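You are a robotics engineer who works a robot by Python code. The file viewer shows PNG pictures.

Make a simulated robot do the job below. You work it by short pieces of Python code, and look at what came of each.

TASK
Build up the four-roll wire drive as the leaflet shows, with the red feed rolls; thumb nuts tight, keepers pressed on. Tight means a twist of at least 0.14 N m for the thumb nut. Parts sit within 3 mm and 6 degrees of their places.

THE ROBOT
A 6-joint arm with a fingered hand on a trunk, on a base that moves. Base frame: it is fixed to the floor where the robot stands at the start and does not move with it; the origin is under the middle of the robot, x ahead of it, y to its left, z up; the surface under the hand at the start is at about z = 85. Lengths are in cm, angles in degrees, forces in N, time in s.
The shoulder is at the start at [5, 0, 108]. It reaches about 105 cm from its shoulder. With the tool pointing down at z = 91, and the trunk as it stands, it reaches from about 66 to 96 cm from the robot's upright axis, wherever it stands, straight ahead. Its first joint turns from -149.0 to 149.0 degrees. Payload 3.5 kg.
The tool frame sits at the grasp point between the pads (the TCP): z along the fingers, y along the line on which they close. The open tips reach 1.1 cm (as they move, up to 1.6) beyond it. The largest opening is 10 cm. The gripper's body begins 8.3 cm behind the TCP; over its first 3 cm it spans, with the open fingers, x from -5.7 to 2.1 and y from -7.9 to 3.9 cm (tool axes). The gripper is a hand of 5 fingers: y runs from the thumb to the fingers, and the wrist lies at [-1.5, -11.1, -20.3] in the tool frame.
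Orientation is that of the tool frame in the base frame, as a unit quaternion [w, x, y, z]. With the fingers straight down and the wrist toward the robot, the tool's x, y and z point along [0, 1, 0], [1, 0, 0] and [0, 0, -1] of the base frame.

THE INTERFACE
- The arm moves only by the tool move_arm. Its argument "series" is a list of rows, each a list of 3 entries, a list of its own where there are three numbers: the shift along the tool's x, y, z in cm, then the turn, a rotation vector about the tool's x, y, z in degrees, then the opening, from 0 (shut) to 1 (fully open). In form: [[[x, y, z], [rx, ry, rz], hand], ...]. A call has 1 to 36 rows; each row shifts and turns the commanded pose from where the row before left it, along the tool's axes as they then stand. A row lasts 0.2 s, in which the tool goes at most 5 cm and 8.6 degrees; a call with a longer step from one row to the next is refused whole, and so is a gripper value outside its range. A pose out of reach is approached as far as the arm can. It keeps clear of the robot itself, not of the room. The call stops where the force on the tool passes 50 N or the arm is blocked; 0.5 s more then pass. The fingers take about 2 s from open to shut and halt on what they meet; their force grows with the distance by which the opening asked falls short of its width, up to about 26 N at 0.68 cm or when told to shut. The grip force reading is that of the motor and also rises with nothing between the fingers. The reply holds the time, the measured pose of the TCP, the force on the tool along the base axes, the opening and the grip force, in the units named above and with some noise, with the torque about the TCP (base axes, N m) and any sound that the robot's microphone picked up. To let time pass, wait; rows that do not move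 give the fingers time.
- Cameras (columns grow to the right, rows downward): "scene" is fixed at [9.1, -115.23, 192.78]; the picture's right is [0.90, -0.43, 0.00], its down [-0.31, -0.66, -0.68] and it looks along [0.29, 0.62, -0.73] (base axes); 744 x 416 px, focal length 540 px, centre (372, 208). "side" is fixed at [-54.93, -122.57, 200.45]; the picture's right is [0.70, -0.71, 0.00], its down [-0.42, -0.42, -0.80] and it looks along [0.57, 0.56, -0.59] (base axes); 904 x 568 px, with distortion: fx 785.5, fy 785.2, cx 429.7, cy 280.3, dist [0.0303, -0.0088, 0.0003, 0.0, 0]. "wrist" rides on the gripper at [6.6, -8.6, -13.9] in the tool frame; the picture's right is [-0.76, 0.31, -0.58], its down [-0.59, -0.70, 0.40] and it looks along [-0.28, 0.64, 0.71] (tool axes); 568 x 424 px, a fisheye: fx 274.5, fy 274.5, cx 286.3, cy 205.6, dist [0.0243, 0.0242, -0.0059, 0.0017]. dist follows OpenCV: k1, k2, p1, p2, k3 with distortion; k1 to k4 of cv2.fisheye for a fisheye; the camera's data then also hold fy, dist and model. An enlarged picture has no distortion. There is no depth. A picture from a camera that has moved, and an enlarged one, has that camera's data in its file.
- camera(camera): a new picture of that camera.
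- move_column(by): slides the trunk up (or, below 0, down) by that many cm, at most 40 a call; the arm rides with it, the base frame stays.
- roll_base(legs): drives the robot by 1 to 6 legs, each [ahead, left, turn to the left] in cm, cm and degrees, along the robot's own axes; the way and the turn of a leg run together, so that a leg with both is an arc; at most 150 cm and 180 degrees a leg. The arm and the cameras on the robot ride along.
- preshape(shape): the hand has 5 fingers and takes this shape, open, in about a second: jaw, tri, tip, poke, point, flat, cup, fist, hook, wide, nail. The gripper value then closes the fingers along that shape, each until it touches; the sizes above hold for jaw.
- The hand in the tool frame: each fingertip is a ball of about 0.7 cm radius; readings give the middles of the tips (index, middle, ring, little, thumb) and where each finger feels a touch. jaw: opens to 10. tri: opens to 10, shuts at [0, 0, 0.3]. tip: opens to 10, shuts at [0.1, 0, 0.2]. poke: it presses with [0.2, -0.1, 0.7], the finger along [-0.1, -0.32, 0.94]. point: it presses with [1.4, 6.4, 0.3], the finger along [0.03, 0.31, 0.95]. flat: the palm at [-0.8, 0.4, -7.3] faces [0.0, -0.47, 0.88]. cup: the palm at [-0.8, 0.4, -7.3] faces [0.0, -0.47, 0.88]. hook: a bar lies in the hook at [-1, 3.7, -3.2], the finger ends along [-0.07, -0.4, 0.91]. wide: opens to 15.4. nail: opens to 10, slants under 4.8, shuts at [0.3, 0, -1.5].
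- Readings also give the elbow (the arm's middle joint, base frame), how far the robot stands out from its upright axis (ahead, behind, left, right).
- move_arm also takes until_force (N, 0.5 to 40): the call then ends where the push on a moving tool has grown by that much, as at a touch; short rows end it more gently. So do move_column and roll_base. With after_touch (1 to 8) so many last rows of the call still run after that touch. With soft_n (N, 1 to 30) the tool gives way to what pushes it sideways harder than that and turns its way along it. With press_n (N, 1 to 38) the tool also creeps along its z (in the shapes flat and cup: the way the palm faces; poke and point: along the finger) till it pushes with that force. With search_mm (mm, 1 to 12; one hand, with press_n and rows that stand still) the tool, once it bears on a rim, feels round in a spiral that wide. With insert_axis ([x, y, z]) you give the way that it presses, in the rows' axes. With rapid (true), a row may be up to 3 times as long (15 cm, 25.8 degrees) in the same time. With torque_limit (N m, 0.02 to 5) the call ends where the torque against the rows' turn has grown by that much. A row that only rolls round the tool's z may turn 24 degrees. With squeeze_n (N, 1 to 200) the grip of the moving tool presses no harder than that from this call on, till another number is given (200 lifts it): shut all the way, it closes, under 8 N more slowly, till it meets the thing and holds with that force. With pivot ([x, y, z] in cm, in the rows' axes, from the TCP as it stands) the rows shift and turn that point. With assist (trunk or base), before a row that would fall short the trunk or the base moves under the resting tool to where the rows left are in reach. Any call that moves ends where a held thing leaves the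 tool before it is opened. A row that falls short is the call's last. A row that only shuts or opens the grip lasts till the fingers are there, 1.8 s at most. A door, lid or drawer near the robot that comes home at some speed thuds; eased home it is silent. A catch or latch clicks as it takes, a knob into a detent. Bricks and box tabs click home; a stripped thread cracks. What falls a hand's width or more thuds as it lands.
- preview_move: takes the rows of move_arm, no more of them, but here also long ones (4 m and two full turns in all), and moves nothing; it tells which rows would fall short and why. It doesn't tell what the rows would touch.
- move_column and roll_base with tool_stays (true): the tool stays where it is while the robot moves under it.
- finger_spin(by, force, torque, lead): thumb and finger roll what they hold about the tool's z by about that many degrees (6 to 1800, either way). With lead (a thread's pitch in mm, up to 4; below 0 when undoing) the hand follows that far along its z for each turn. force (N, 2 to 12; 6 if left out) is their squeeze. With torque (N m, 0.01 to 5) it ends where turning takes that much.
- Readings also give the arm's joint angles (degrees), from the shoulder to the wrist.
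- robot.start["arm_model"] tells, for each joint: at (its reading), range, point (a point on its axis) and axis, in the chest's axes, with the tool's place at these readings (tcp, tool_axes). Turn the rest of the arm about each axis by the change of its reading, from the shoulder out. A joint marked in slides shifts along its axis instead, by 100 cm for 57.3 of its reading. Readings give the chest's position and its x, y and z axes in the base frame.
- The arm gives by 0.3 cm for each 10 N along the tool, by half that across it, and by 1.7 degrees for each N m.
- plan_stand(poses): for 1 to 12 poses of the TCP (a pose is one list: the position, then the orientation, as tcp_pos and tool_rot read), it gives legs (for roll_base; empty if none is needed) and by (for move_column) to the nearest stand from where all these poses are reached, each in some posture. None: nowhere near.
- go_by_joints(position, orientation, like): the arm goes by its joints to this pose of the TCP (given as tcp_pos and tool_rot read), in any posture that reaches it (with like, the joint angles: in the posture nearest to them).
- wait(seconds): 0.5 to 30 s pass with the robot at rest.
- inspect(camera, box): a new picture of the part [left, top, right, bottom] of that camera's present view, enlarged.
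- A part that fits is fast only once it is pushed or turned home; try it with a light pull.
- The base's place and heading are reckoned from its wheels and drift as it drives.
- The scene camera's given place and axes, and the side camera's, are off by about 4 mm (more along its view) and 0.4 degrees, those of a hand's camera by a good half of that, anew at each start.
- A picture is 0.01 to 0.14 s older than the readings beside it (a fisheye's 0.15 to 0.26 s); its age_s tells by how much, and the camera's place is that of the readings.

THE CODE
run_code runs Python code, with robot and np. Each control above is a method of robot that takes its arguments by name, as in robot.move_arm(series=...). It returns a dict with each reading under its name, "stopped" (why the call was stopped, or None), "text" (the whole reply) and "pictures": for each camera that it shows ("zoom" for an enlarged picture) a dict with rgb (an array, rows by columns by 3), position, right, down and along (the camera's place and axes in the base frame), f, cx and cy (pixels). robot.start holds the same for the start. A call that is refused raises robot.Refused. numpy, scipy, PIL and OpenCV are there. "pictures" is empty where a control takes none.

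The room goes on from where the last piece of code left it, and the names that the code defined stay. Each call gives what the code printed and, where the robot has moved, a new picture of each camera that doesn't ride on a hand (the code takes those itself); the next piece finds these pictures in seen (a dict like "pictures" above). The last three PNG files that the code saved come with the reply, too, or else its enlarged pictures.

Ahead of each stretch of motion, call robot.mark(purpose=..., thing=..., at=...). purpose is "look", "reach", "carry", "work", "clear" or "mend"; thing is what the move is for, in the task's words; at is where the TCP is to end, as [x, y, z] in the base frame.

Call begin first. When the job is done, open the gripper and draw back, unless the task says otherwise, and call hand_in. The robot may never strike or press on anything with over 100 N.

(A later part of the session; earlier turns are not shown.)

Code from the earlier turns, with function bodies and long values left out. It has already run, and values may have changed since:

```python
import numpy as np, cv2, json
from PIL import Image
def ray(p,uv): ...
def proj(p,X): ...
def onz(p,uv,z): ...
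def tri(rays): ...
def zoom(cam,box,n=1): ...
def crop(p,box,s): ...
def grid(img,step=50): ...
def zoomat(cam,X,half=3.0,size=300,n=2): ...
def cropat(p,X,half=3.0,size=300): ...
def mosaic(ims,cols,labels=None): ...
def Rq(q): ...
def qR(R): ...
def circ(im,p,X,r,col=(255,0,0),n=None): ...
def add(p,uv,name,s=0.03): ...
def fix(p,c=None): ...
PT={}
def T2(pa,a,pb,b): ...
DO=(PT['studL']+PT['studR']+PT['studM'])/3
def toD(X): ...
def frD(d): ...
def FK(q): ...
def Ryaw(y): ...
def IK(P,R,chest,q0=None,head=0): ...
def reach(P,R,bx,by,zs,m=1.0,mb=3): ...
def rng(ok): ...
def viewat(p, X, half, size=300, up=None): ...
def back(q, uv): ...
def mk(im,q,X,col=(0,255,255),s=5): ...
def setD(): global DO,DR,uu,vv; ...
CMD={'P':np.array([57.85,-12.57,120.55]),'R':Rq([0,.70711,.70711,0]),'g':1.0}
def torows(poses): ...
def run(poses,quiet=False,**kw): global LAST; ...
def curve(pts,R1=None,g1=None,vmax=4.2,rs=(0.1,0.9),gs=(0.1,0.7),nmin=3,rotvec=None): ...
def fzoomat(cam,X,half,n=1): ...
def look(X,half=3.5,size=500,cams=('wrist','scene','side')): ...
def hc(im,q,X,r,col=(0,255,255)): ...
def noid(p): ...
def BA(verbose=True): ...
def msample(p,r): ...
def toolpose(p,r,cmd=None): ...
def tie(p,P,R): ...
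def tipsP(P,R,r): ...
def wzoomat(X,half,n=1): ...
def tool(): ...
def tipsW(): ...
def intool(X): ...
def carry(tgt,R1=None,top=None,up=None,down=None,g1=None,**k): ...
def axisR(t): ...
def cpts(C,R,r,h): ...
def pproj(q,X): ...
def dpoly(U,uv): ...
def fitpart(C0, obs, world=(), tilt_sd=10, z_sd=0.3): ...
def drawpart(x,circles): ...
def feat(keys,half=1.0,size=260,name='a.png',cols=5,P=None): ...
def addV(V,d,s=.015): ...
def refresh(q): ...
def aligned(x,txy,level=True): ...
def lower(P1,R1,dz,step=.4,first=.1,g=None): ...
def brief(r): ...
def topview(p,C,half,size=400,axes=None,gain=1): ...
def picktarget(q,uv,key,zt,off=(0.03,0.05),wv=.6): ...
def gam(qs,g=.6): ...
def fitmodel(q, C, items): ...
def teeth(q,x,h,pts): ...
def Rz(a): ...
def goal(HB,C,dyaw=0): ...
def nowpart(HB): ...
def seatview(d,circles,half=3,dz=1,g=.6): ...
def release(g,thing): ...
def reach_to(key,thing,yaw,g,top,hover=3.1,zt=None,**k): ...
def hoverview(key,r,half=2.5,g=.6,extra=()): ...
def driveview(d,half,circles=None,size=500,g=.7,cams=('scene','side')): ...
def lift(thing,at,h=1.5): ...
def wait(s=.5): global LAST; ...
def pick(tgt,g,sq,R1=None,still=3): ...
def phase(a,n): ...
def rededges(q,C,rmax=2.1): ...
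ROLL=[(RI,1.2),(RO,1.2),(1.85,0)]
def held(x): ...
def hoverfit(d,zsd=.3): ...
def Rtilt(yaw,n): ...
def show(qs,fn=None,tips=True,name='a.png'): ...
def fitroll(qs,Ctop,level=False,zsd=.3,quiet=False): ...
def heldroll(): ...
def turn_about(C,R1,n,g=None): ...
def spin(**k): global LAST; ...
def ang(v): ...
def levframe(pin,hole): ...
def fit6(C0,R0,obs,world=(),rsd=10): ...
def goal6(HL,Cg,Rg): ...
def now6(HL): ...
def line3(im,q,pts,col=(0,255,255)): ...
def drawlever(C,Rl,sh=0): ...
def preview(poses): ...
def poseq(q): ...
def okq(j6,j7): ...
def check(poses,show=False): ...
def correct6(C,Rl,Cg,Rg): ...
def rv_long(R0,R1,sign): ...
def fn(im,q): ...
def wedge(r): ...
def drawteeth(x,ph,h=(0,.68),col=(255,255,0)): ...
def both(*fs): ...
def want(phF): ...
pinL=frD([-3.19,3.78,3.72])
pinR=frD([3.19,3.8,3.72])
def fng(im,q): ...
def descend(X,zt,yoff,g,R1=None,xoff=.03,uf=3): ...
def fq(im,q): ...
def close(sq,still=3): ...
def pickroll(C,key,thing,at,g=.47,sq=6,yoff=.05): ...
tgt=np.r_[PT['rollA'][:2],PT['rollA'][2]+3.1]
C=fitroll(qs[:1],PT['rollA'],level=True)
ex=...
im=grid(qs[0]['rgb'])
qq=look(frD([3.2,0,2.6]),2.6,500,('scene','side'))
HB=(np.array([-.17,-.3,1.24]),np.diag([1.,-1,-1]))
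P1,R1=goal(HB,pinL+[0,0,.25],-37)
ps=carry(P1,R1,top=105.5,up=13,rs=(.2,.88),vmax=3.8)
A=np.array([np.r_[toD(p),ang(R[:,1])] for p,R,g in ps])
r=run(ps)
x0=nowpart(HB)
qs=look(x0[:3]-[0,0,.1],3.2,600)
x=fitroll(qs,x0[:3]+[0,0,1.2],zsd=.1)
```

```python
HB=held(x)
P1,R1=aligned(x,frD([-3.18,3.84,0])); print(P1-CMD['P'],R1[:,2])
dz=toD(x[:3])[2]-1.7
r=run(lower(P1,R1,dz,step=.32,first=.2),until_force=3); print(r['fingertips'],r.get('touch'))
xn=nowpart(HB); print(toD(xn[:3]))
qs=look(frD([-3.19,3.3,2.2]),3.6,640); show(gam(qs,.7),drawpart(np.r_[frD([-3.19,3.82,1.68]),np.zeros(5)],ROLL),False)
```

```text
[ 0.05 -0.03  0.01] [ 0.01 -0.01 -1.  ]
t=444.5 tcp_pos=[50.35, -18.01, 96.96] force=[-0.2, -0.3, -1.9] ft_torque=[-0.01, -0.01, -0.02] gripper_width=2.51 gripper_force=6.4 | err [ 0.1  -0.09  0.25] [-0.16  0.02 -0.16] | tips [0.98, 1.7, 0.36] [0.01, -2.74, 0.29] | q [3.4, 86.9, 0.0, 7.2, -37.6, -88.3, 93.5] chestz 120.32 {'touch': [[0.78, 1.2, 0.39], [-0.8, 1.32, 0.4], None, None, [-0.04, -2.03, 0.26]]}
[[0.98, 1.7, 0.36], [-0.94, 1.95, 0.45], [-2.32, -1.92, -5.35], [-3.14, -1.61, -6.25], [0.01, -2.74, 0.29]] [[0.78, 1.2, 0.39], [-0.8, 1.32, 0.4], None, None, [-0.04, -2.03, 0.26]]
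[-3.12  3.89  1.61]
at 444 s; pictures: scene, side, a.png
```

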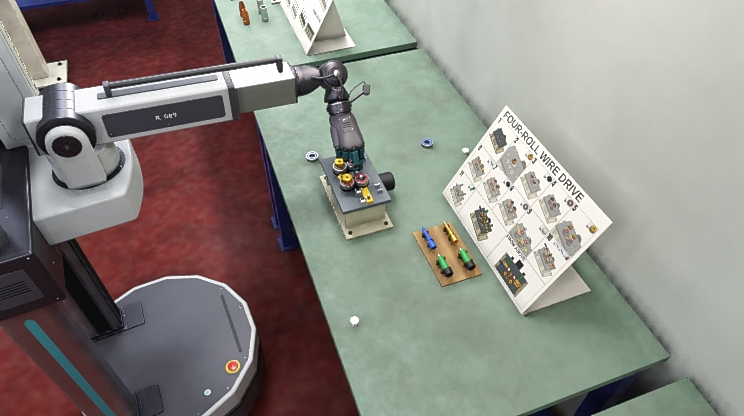

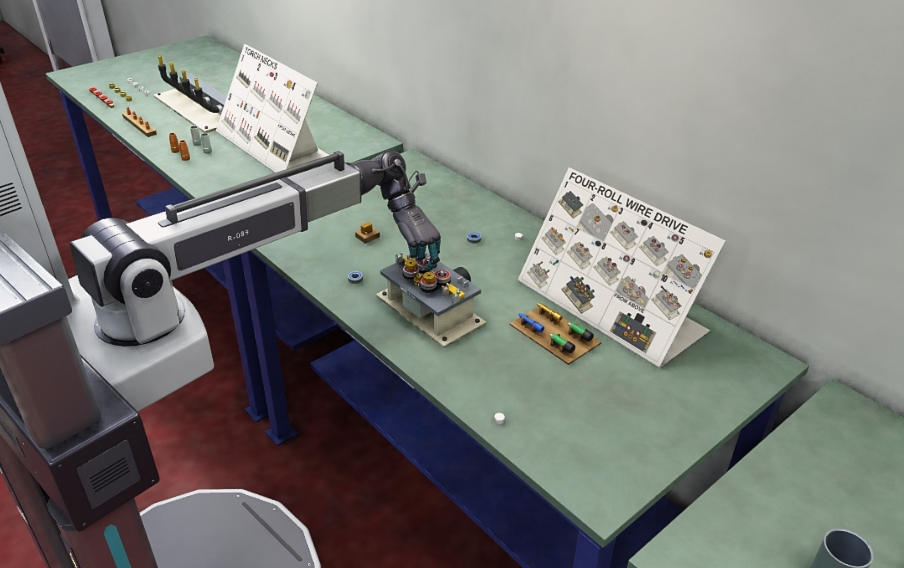

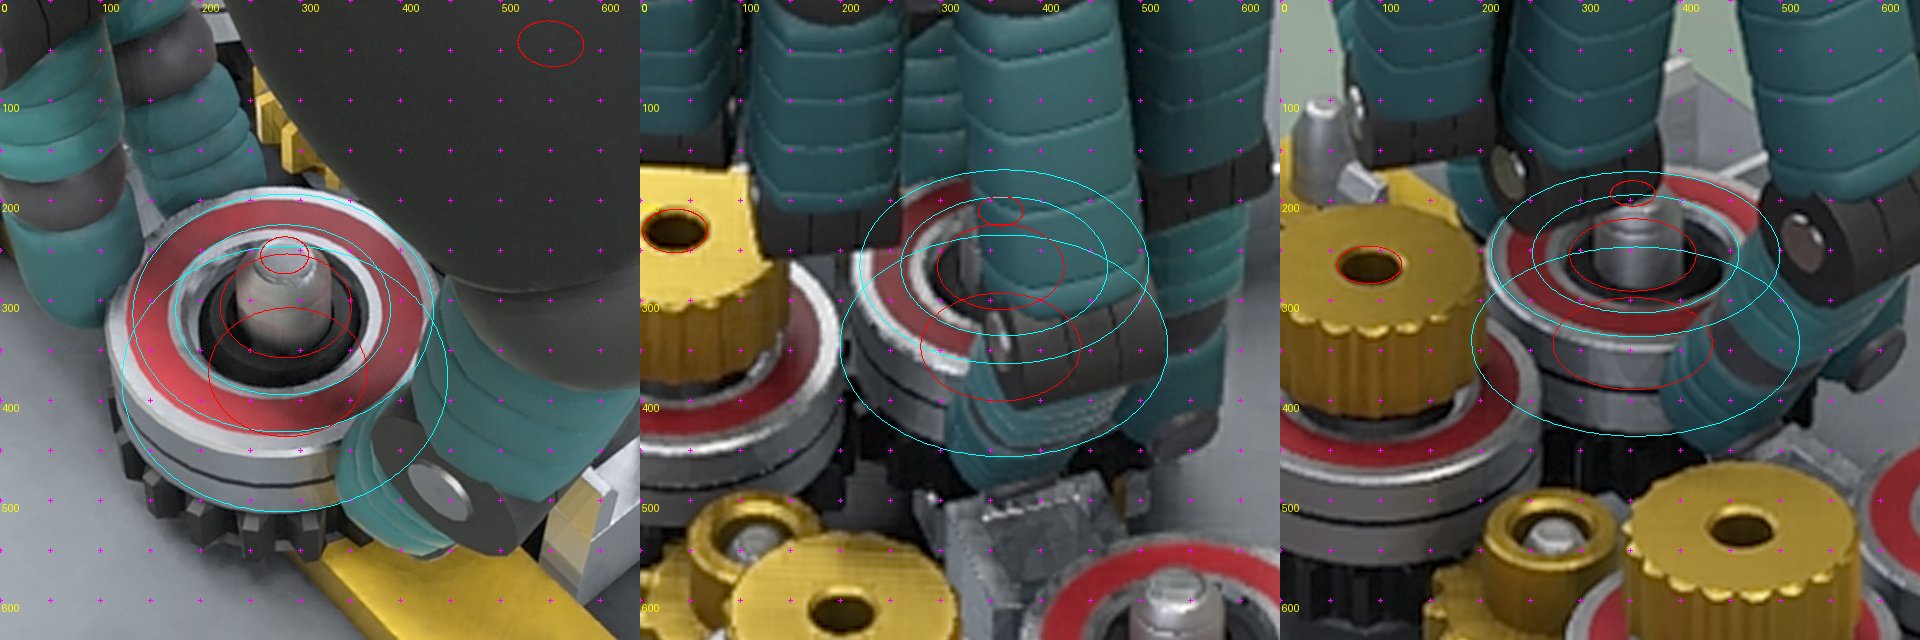

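```python
r=release(.46,'red feed roll'); print(r['fingertips'],r.get('touch'))
print(PT['keepB'],PT['keepA'])
qk=look(PT['keepB']-[0,0,.5],2,480,('scene','side'))+look(PT['keepA']-[0,0,.5],2,480,('scene','side'))
ims=[]
for q_,k in zip(qk,['keepB','keepB','keepA','keepA']):
    im=grid(q_['rgb']); hc(im,q_,PT[k],1.05); hc(im,q_,np.r_[PT[k][:2],84.98],1.05,(255,0,0)); ims.append(im)
mosaic(ims,4).save('a.png')
p=zoom('side',[640,235,730,325],2); Image.fromarray(p['rgb']).save('b.png')
p=zoom('side',[535,250,665,360],2); Image.fromarray(p['rgb']).save('c.png')
```

```text
t=446.2 tcp_pos=[50.31, -17.97, 96.97] force=[-0.7, -0.1, 0.7] ft_torque=[0.01, -0.01, 0.0] gripper_width=4.7 gripper_force=0.0 | err [ 0.06 -0.05  0.26] [-0.16  0.02 -0.16] | tips [0.91, 3.0, 0.39] [0.0, -3.11, 0.27] | q [3.3, 86.9, 0.0, 7.2, -37.6, -88.3, 93.5] chestz 120.33 {'mean force': [0.02, -0.27, -0.23]}
[[0.91, 3.0, 0.39], [-0.91, 2.96, 0.41], [-2.35, -1.72, -4.33], [-3.31, -1.7, -5.09], [0.0, -3.11, 0.27]] None
[ 33.25 -55.4   86.17] [ 87.52 -16.06  86.17]
at 446 s; pictures: scene, side, a.png, b.png, c.png
```

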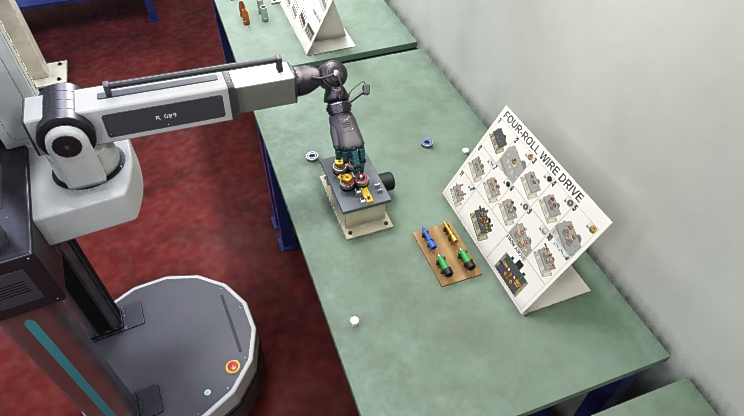

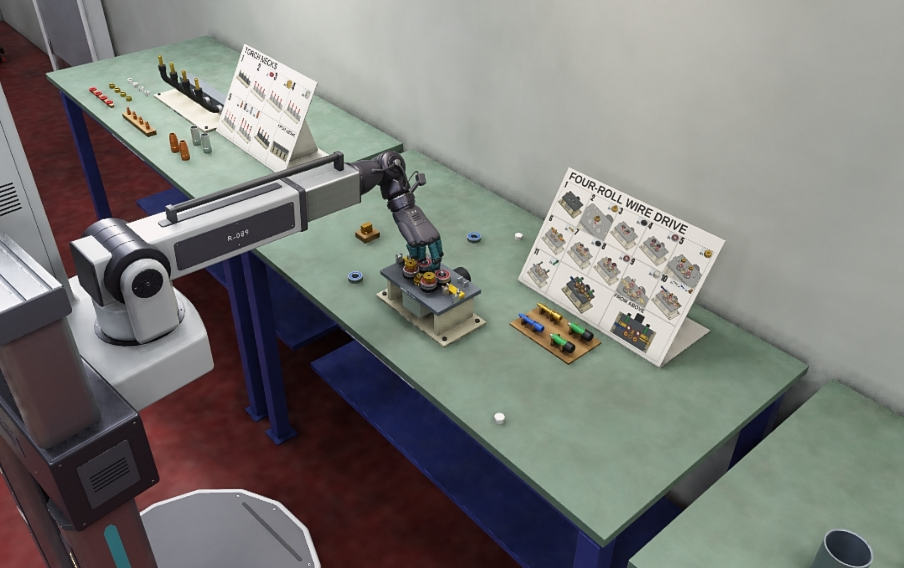

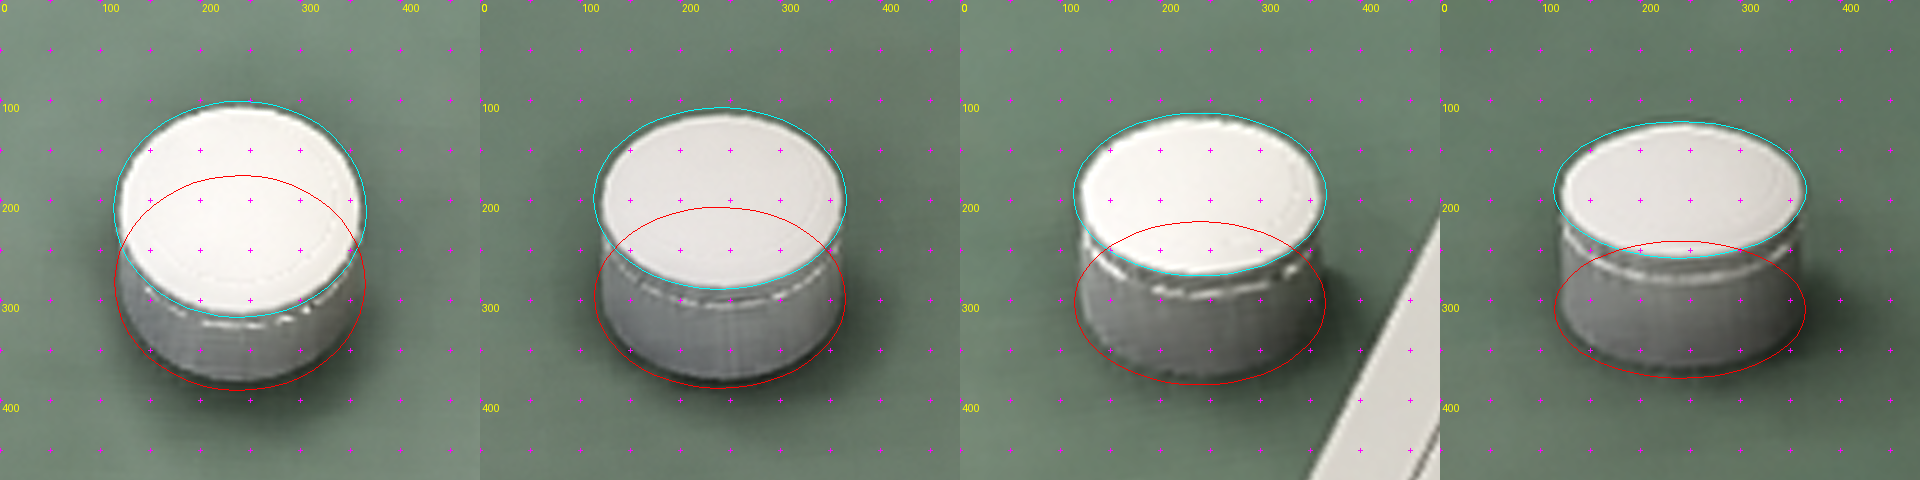

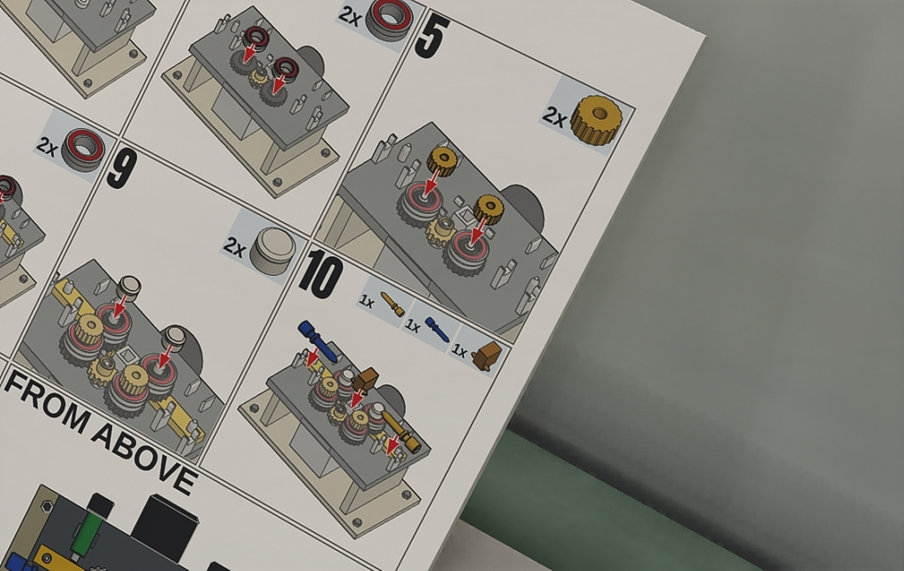

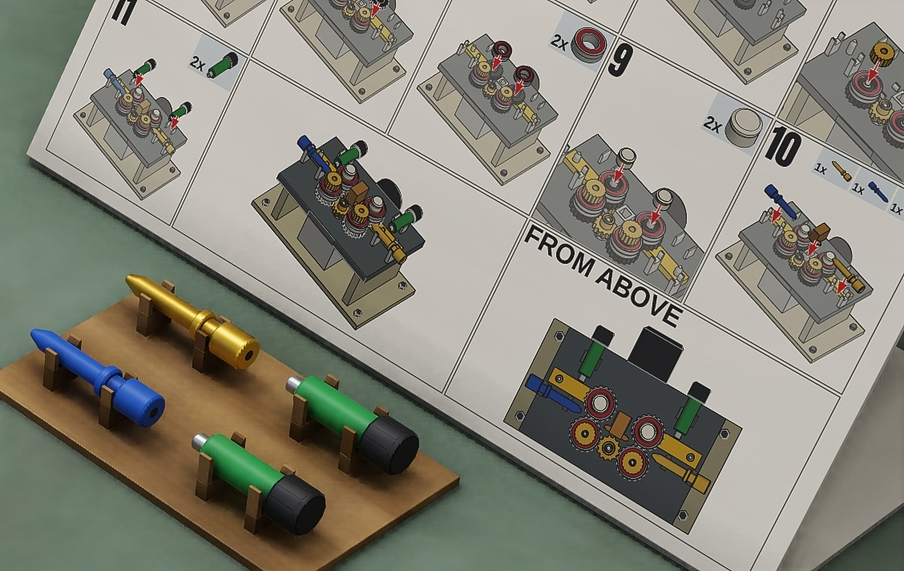

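```python
tgt=np.r_[PT['keepB'][:2],PT['keepB'][2]+3.0]
ps=carry(tgt,Ryaw(-72),top=106.5,g1=.3,rs=(.25,.85),gs=(.3,.7),down=12)
assert check(ps)
A=np.array([np.r_[toD(p),ang(R[:,1])] for p,R,g in ps]); print(A.round(1))
assert all(np.linalg.norm((p-CMD['P'])[:2])<.45 for p,R,g in ps if p[2]<99.8 and p[1]>-38)
robot.mark(purpose='reach',thing='keeper',at=[float(v) for v in np.r_[tgt[:2],86.2].round(1)])
r=run(ps)
ex=driveview([0,2.5,2],5.5,[((3.19,3.8,3.72),.25),((-3.19,3.78,3.72),.25),((-3.19,3.82,2.88),1.62)],500,g=.7)
q=hoverview('keepB',1.0,half=2.2,g=1,extra=ex)
qq=look(frD([-3.19,3.8,2.6]),2.6,500,('scene','side')); xx=fitroll(qq,frD([-3.19,3.85,2.88]))
for j in robot.start['arm_model']['joints'] if isinstance(robot.start['arm_model'],dict) and 'joints' in robot.start['arm_model'] else [robot.start['arm_model']]: print(j)
```

```text
[[ -2.9   4.    3.2 -95. ]
 [ -2.8   4.    4.6 -95. ]
 [ -2.6   3.9   6.8 -95. ]
 [ -1.    3.4   9.4 -95. ]
 [  2.6   2.1  10.4 -94.8]
 [  6.4   0.8  10.5 -93.3]
 [ 10.3  -0.5  10.3 -90.8]
 [ 14.1  -1.8   9.9 -88.3]
 [ 17.9  -3.2   9.4 -85.8]
 [ 21.7  -4.5   8.7 -83.2]
 [ 25.4  -5.8   7.9 -80.7]
 [ 29.1  -7.    6.8 -78.2]
 [ 32.7  -8.2   5.2 -75.7]
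 [ 35.2  -9.1   2.4 -73.3]
 [ 35.9  -9.4  -0.7 -72.1]
 [ 36.   -9.4  -2.9 -72. ]
 [ 36.1  -9.4  -4.3 -72. ]
 [ 36.1  -9.4  -4.7 -72. ]]
t=450.7 tcp_pos=[33.12, -55.44, 89.52] force=[-0.5, 0.2, -0.2] ft_torque=[0.0, -0.01, 0.01] gripper_width=2.9 gripper_force=0.0 | err [-0.13 -0.04  0.35] [-0.23 -0.04 -0.39] | tips [0.87, 2.27, 0.47] [0.06, -2.24, 0.33] | q [47.0, 79.6, 0.0, 6.0, -20.8, -47.0, 35.2] chestz 120.26 {}
scene 217 [ 50.11 -17.6   96.8 ]
side 190 [ 50.11 -17.63  96.8 ]
bottom [ 50.1  -17.63  95.61] D [-3.13  3.84  1.69] tilt [-0.49  0.25] wrist shift [0. 0. 0.] sd [0.02 0.03 0.02 0.33 0.37] rms 0.92
{'at': [10.88, 119.26, 0.0, 10.97, 6.58, -82.81, -9.56], 'range': [[-147.0, 147.0], [38.0, 138.0], [0.0, 0.0], [0.0, 19.0], [-164.0, 164.0], [-115.0, 115.0], [-172.0, 172.0]], 'point': [[5.05, -0.04, -12.97], [5.06, -0.04, 0.03], [35.91, -5.98, 17.6], [54.04, -9.47, 27.93], [54.04, -9.47, 27.93], [62.61, -11.12, 32.81], [66.52, -11.12, 27.62]], 'axis': [[-0.0006, 0.0004, -1.0], [-0.1888, -0.982, -0.0003], [0.0, 0.0, 0.0], [0.857, -0.1649, 0.4882], [0.857, -0.1649, 0.4882], [-0.1327, -0.9861, -0.1002], [0.6014, 0.0003, -0.799]], 'slides': [False, False, False, True, False, False, False], 'tcp': [73.72, -9.61, 12.51], 'tool_axes': [[0.0, 1.0, 0.0004], [1.0, 0.0, -0.0006], [-0.0006, 0.0004, -1.0]]}
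at 451 s; pictures: scene, side, a.png
```

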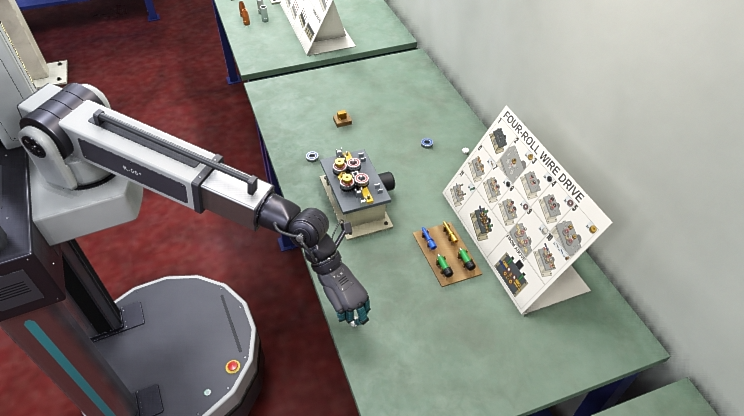

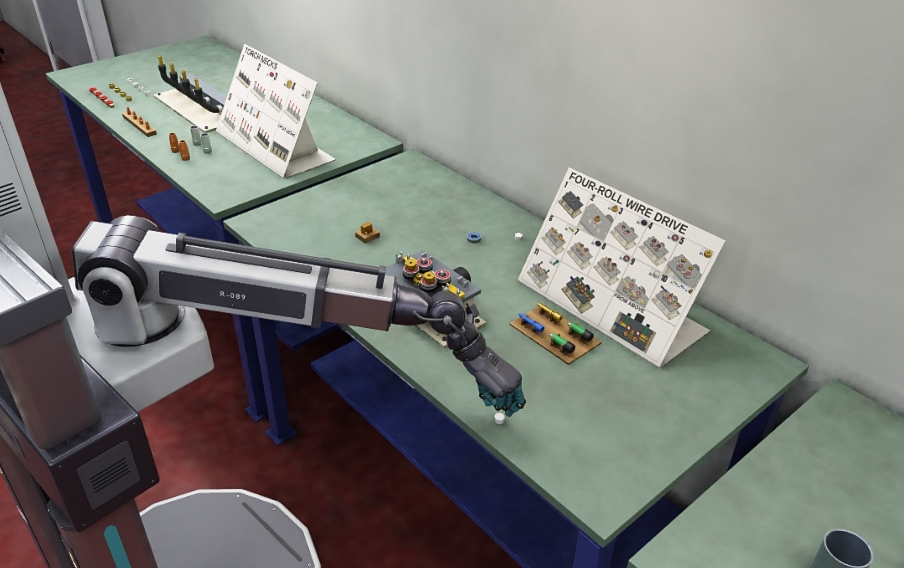

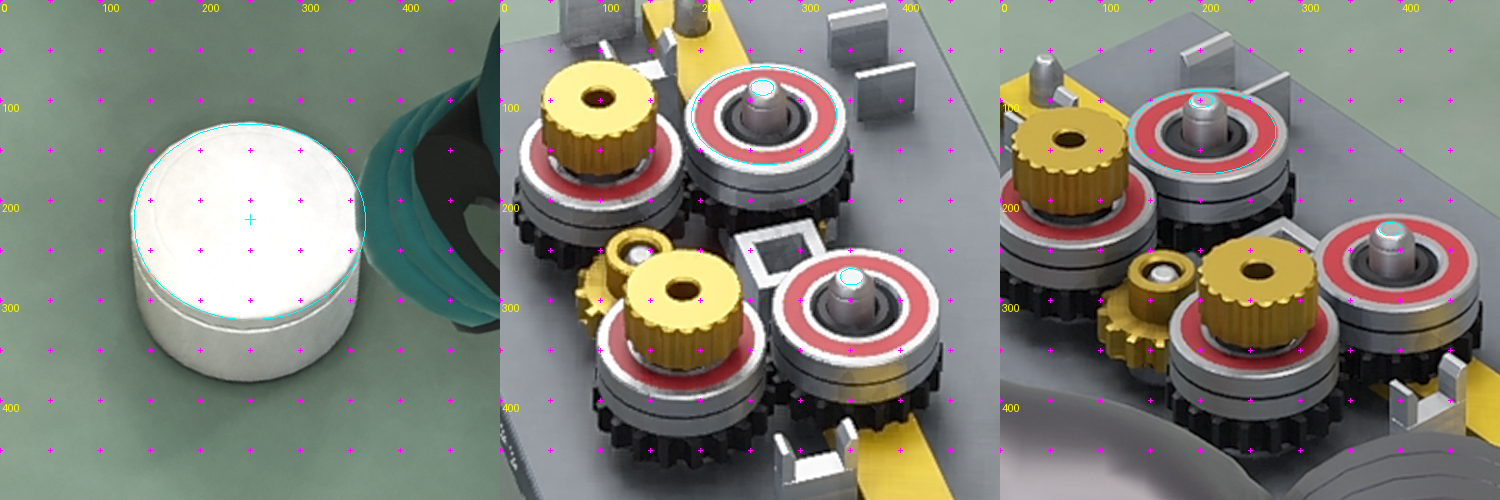

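```python
X=onz(q,(247,218),86.17); print(X-PT['keepB'],tool()[0]-CMD['P'])
X=.7*X+.3*PT['keepB']
def descend(X,zt,yoff,g,R1=None,xoff=.03,uf=3,kz=.8):
    P,R=tool(); R1=CMD['R'] if R1 is None else R1
    tgt=np.r_[X[:2],zt]-R1@[xoff,yoff,0]+(CMD['P']-P)*[.5,.5,kz]
    ps=curve([np.r_[tgt[:2],(tgt[2]+CMD['P'][2]*2)/3],np.r_[tgt[:2],(tgt[2]*2+CMD['P'][2])/3],tgt],R1,g1=g,vmax=1.0,gs=(0,.5))
    return run(ps,until_force=uf)
def grip(X,zt,sq,yoff=0.05,still=7):
    P,R=tool(); ez=zt-P[2]; e=intool(X); print('tool',P,'part',e)
    P2=CMD['P'].copy(); pre=[]
    if abs(ez)>.08 or abs(e[0])>.2 or abs(e[1]-yoff)>.25:
        P2=P2+[0,0,ez]+R@[e[0],e[1]-yoff,0]; pre=[(P2,CMD['R'],CMD['g'])]
    r=run(pre+[(P2,CMD['R'],0)]*still,squeeze_n=sq); print(r['fingertips'],r.get('touch')); return r
r=descend(X,86.27,.05,.29,xoff=0)
r=grip(X,86.27,9)
KEEP=[(1.0,1.2),(1.0,0)]
P,R=tool(); f=np.array(r['fingertips']); C0=np.r_[(P+R@[0.0,f[4,1]+1.55,0])[:2],84.98]; print(P)
qs=look(C0+[0,0,.8],2.5,640); DCIRC=[]; show(qs,drawpart(np.r_[C0,np.zeros(5)],KEEP),False)
```

```text
[ 0.02 -0.02 -0.  ] [-0.15 -0.03  0.4 ]
t=452.5 tcp_pos=[33.26, -55.23, 86.24] force=[0.2, 0.5, 1.0] ft_torque=[0.02, 0.01, 0.01] gripper_width=2.84 gripper_force=0.1 | err [-0.06  0.13  0.29] [-0.23 -0.04 -0.39] | tips [0.87, 2.27, 0.47] [0.01, -2.28, 0.3] | q [46.9, 76.5, 0.0, 6.4, -22.0, -44.2, 36.9] chestz 120.25 {}
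tool [ 33.29 -55.25  86.21] part [-0.08  0.16  0.04]
t=454.8 tcp_pos=[33.25, -55.24, 86.29] force=[-0.9, 0.1, 0.3] ft_torque=[-0.02, 0.01, -0.01] gripper_width=1.14 gripper_force=8.1 | err [-0.07  0.12  0.34] [-0.23 -0.04 -0.39] | tips [0.86, 1.2, 0.3] [0.0, -1.48, 0.3] | q [46.9, 76.6, 0.0, 6.4, -22.0, -44.2, 36.9] chestz 120.26 {'mean force': [0.12, -0.08, 0.06], 'touch': [[0.64, 0.82, 0.41], [-0.53, 0.88, 0.23], None, None, [0.05, -0.89, 0.28]]}
[[0.86, 1.2, 0.3], [-0.9, 1.31, 0.42], [-2.33, -1.79, -5.42], [-3.2, -1.79, -6.27], [0.0, -1.48, 0.3]] [[0.64, 0.82, 0.41], [-0.53, 0.88, 0.23], None, None, [0.05, -0.89, 0.28]]
[ 33.29 -55.26  86.26]
at 455 s; pictures: scene, side, a.png
```

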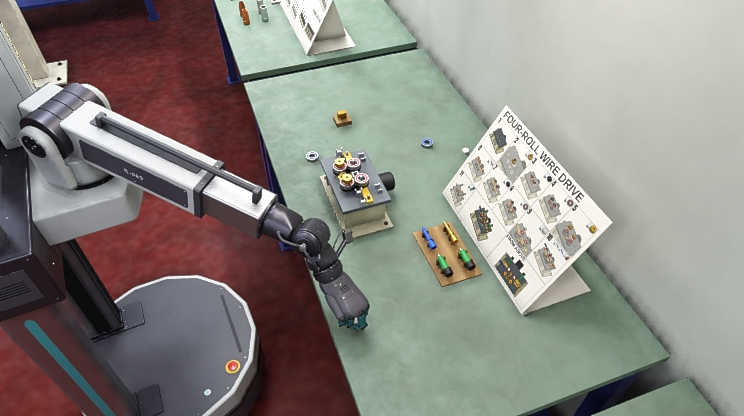

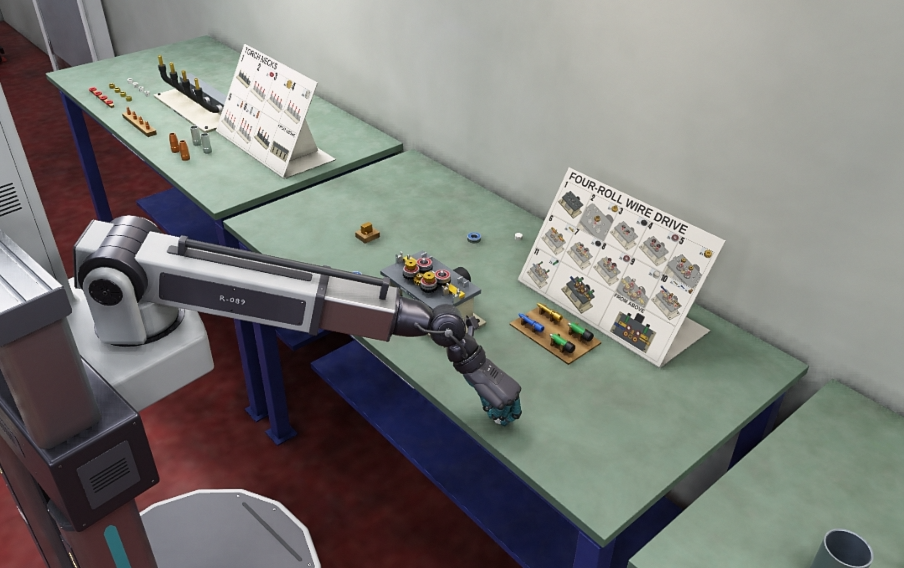

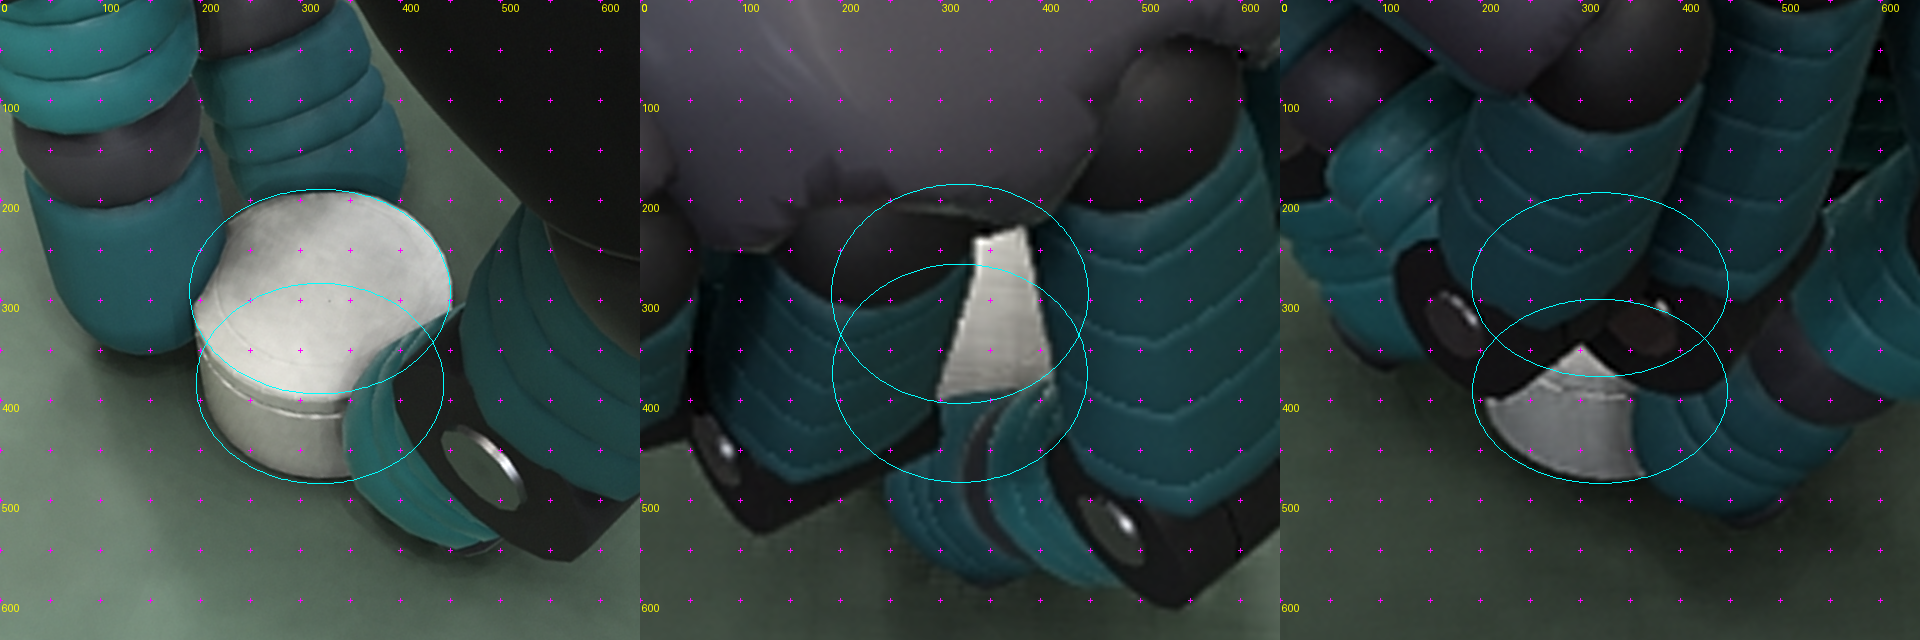

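```python
P,R=tool(); HB=(R.T@(C0-P),R.T@np.eye(3)); print(HB[0])
r=lift('keeper',frD([3.19,3.8,4.15]),h=1.2); t=r.get('touch'); assert t and t[0] and t[1] and t[4]
P1,R1=goal(HB,pinR+[0,0,.5],-8); print(P1,ang(R1[:,1]),R1[:,2])
ps=carry(P1,R1,top=105,up=12,rs=(.2,.88),vmax=3.8); assert check(ps)
A=np.array([np.r_[toD(p),ang(R[:,1])] for p,R,g in ps]); assert all(a[2]>7.0 for a in A if 4<a[0]<16), A
r=run(ps); print(r['fingertips'],r.get('touch'))
DCIRC=[((3.19,3.8,3.72),.25),((3.19,3.8,2.88),.48),((3.26,3.88,2.88),1.62),((3.2,0,4.42),.36)]
x0=nowpart(HB); qs=look(x0[:3]-[0,0,.1],2.5,640); print(toD(x0[:3]))
show(gam(qs,.8),drawpart(x0,KEEP),False)
```

```text
[0.   0.06 1.28]
t=456.1 tcp_pos=[33.19, -55.34, 87.62] force=[0.4, -0.3, -0.8] ft_torque=[-0.01, 0.01, 0.03] gripper_width=1.41 gripper_force=8.9 | err [-0.13  0.02  0.47] [-0.23 -0.04 -0.39] | tips [0.74, 1.35, 0.3] [0.11, -1.34, 0.11] | q [46.9, 77.7, 0.0, 6.3, -21.6, -45.3, 36.3] chestz 120.25 {'touch': [[0.63, 0.91, 0.33], [-0.6, 0.84, 0.33], None, None, [-0.01, -0.87, 0.32]]}
[ 49.46 -23.86  99.42] -80.0000012154814 [-0.  0. -1.]
t=460.2 tcp_pos=[49.57, -23.94, 99.61] force=[-0.9, -0.2, 0.8] ft_torque=[0.0, -0.01, 0.02] gripper_width=1.49 gripper_force=9.0 | err [ 0.11 -0.08  0.19] [-0.44 -0.28 -0.02] | tips [0.82, 1.23, 0.35] [-0.06, -1.41, 0.17] | q [9.9, 89.6, 0.0, 5.6, -35.8, -77.5, 74.3] chestz 120.32 {'touch': [[0.66, 0.97, 0.31], [-0.5, 0.93, 0.33], None, None, [-0.02, -0.89, 0.31]]}
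[[0.82, 1.23, 0.35], [-0.77, 1.26, 0.38], [-2.31, -1.92, -5.5], [-3.16, -1.77, -6.29], [-0.06, -1.41, 0.17]] [[0.66, 0.97, 0.31], [-0.5, 0.93, 0.33], None, None, [-0.02, -0.89, 0.31]]
[3.2  3.86 4.35]
at 460 s; pictures: scene, side, a.png
```

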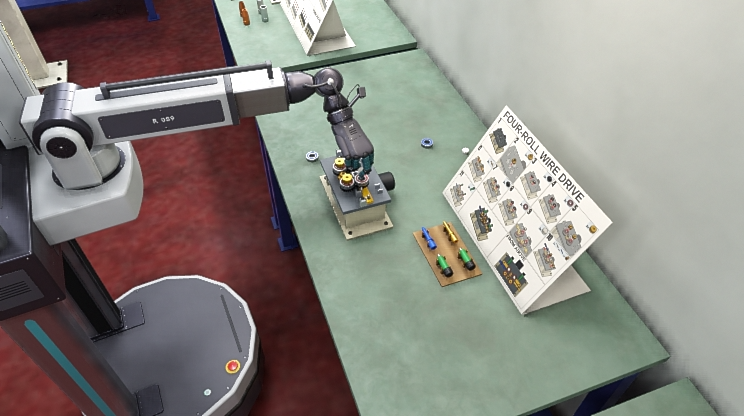

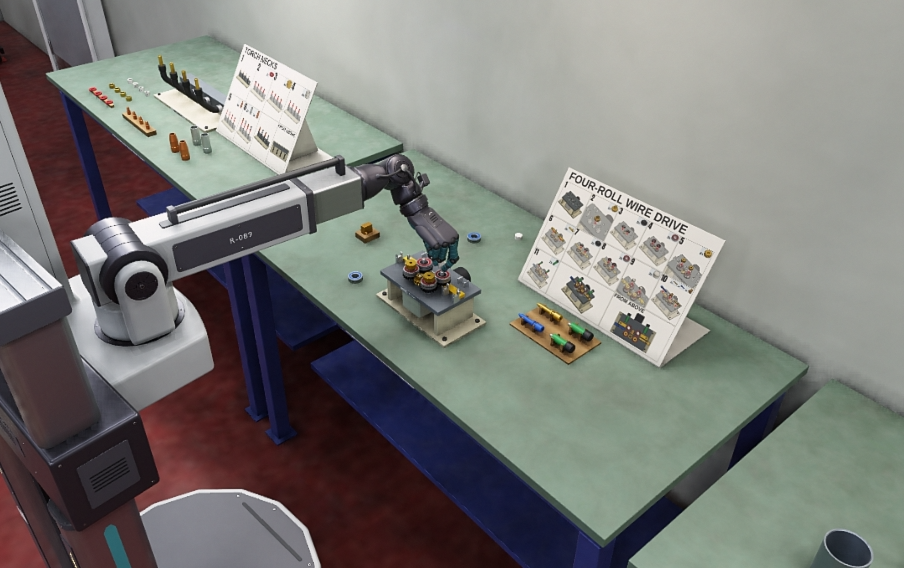

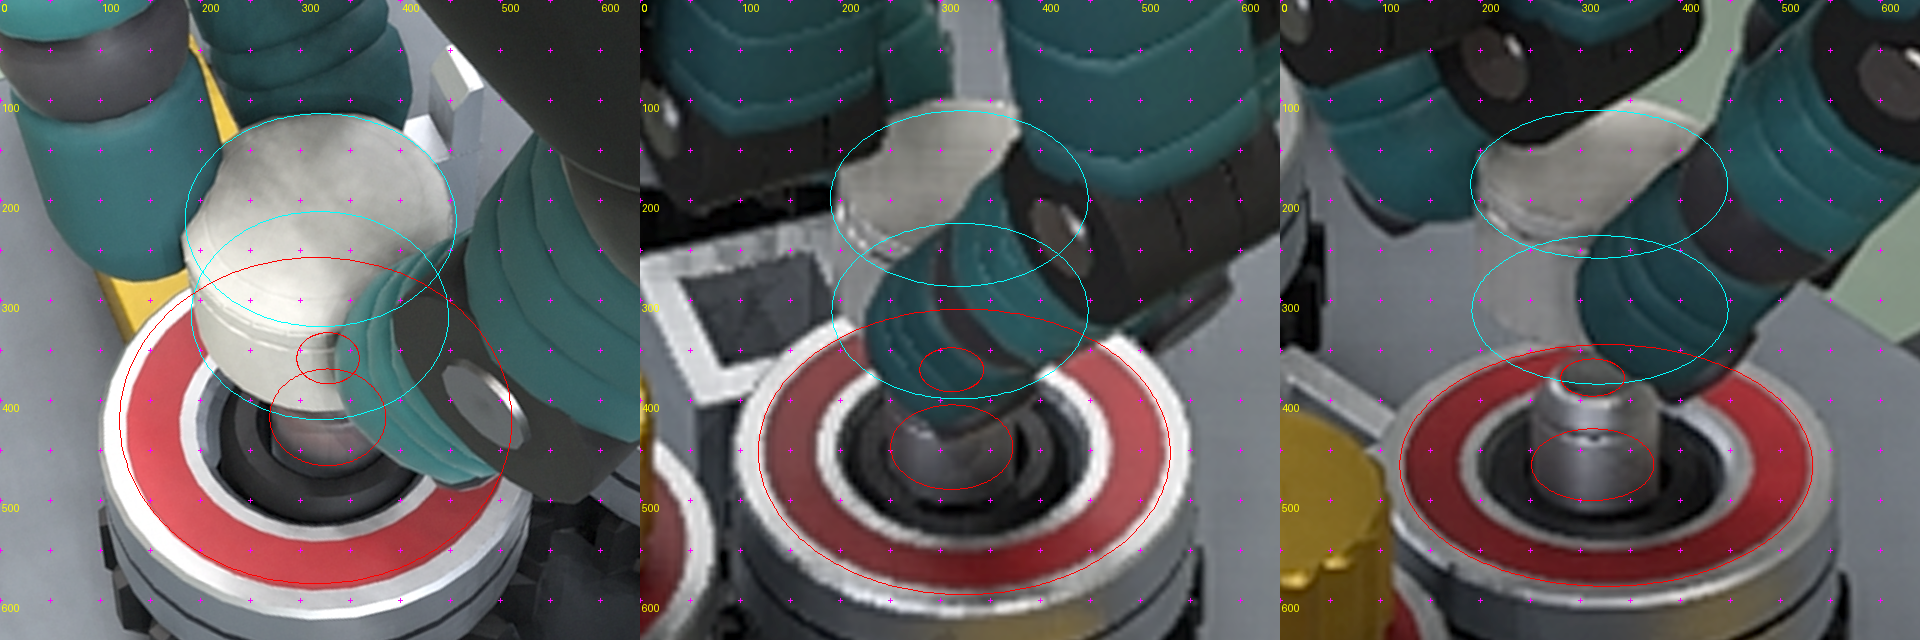

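```python
qs=look(x0[:3]+[0,0,.2],1.7,640); show(gam(qs,.9),None,False)
```

```text
at 460 s; pictures: a.png
```

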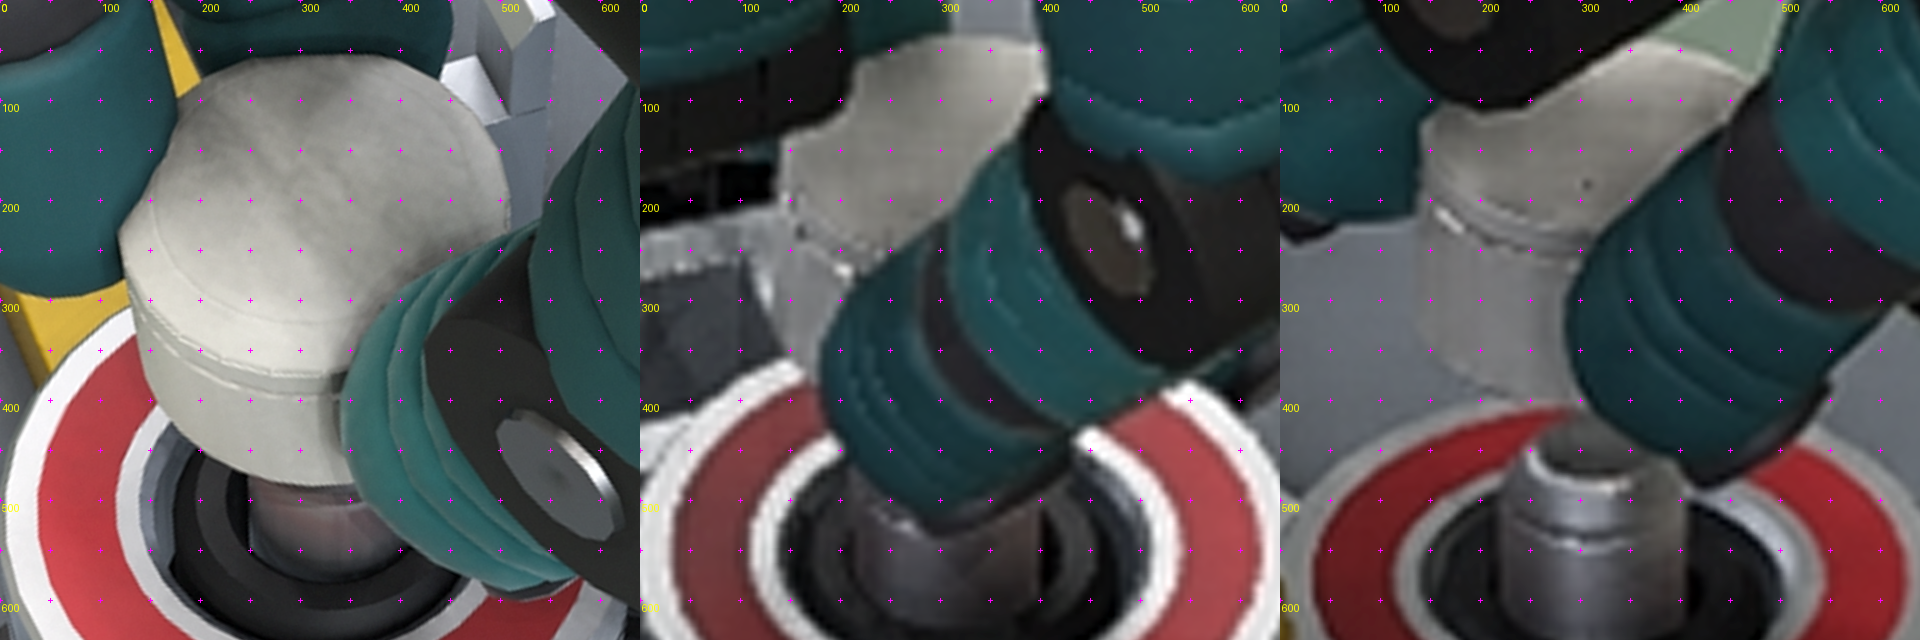

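```python
W_,S_,D_=qs
obs=[(W_,1.0,1.14,[(290,55),(360,55),(440,82),(490,135),(510,200),(120,240),(140,300),(200,352),(280,374),(330,373),(200,82)]),(W_,.98,0,[(320,485),(250,475),(190,440),(150,385)]),
(S_,1.0,1.14,[(300,38),(360,38),(230,57),(140,150),(150,195),(215,255)]),(D_,1.0,1.14,[(380,43),(440,57),(470,75),(142,130),(165,180),(230,218),(300,232)]),(D_,.98,0,[(150,345),(200,380),(270,400)])]
cr=frD([3.26,3.88,2.88])
wo=[(W_,cr,1.62,[(40,500),(60,420),(100,365),(135,335),(60,590),(85,635)]),(W_,cr,1.16,[(118,510),(130,450),(158,405),(135,585),(175,635)])]
x=fitpart(x0[:3],obs,wo); print(toD(onz(D_,(315,447),DO[2]+3.72)))
KEEP=[(1.0,1.14),(.98,0)]; show(gam(qs,.9),drawpart(x,KEEP),False); print(held(x))
```

```text
bottom [ 49.54 -23.99  98.49] D [3.25 3.87 4.57] tilt [-2.3   3.65] wrist shift [ 0.02 -0.04  0.12] sd [0.02 0.02 0.02 1.   0.7 ] rms 0.75
[3.19 3.84 3.72]
(array([-0.02,  0.07,  1.18]), array([[ 0.98,  0.17,  0.07],
       [ 0.17, -0.98, -0.02],
       [ 0.07,  0.03, -1.  ]]))
at 460 s; pictures: a.png
```

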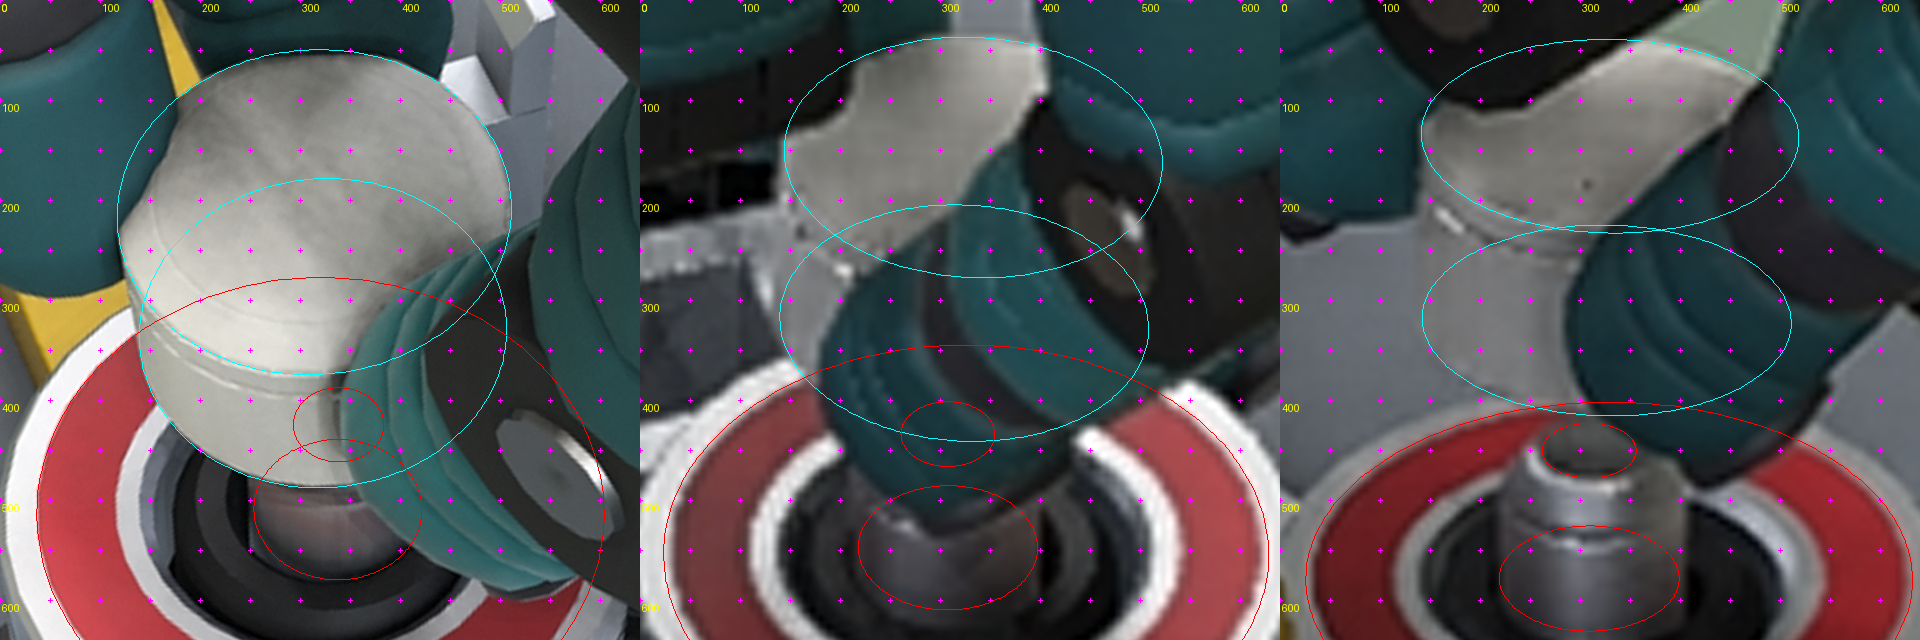

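```python
x[3:5]*=.85; HB=held(x)
P1,R1=aligned(x,frD([3.2,3.83,0])); print(P1-CMD['P'],R1[:,2])
dz=toD(x[:3])[2]-2.9
r=run(lower(P1,R1,dz,step=.22,first=.3),until_force=4); print(r['fingertips'],r.get('touch'))
xn=nowpart(HB); print(toD(xn[:3]))
qs=look(frD([3.2,3.83,3.5]),2.2,640); show(gam(qs,.9),drawpart(np.r_[frD([3.2,3.83,2.9]),np.zeros(5)],KEEP),False)
```

```text
[-0.09  0.02  0.  ] [ 0.05  0.03 -1.  ]
t=462.3 tcp_pos=[49.36, -23.75, 98.04] force=[1.2, -0.6, 2.9] ft_torque=[0.01, 0.01, -0.01] gripper_width=1.44 gripper_force=8.9 | err [-0.01  0.09  0.29] [-0.64 -0.24 -0.04] | tips [0.83, 1.25, 0.32] [-0.06, -1.41, 0.17] | q [10.8, 88.1, 0.0, 5.0, -33.9, -73.6, 75.9] chestz 120.32 {'touch': [[0.65, 0.86, 0.32], [-0.52, 0.9, 0.25], None, None, [0.03, -0.97, 0.32]]}
[[0.83, 1.25, 0.32], [-0.88, 1.27, 0.29], [-2.31, -1.92, -5.5], [-3.16, -1.77, -6.29], [-0.06, -1.41, 0.17]] [[0.65, 0.86, 0.32], [-0.52, 0.9, 0.25], None, None, [0.03, -0.97, 0.32]]
[3.08 3.82 2.96]
at 462 s; pictures: scene, side, a.png
```

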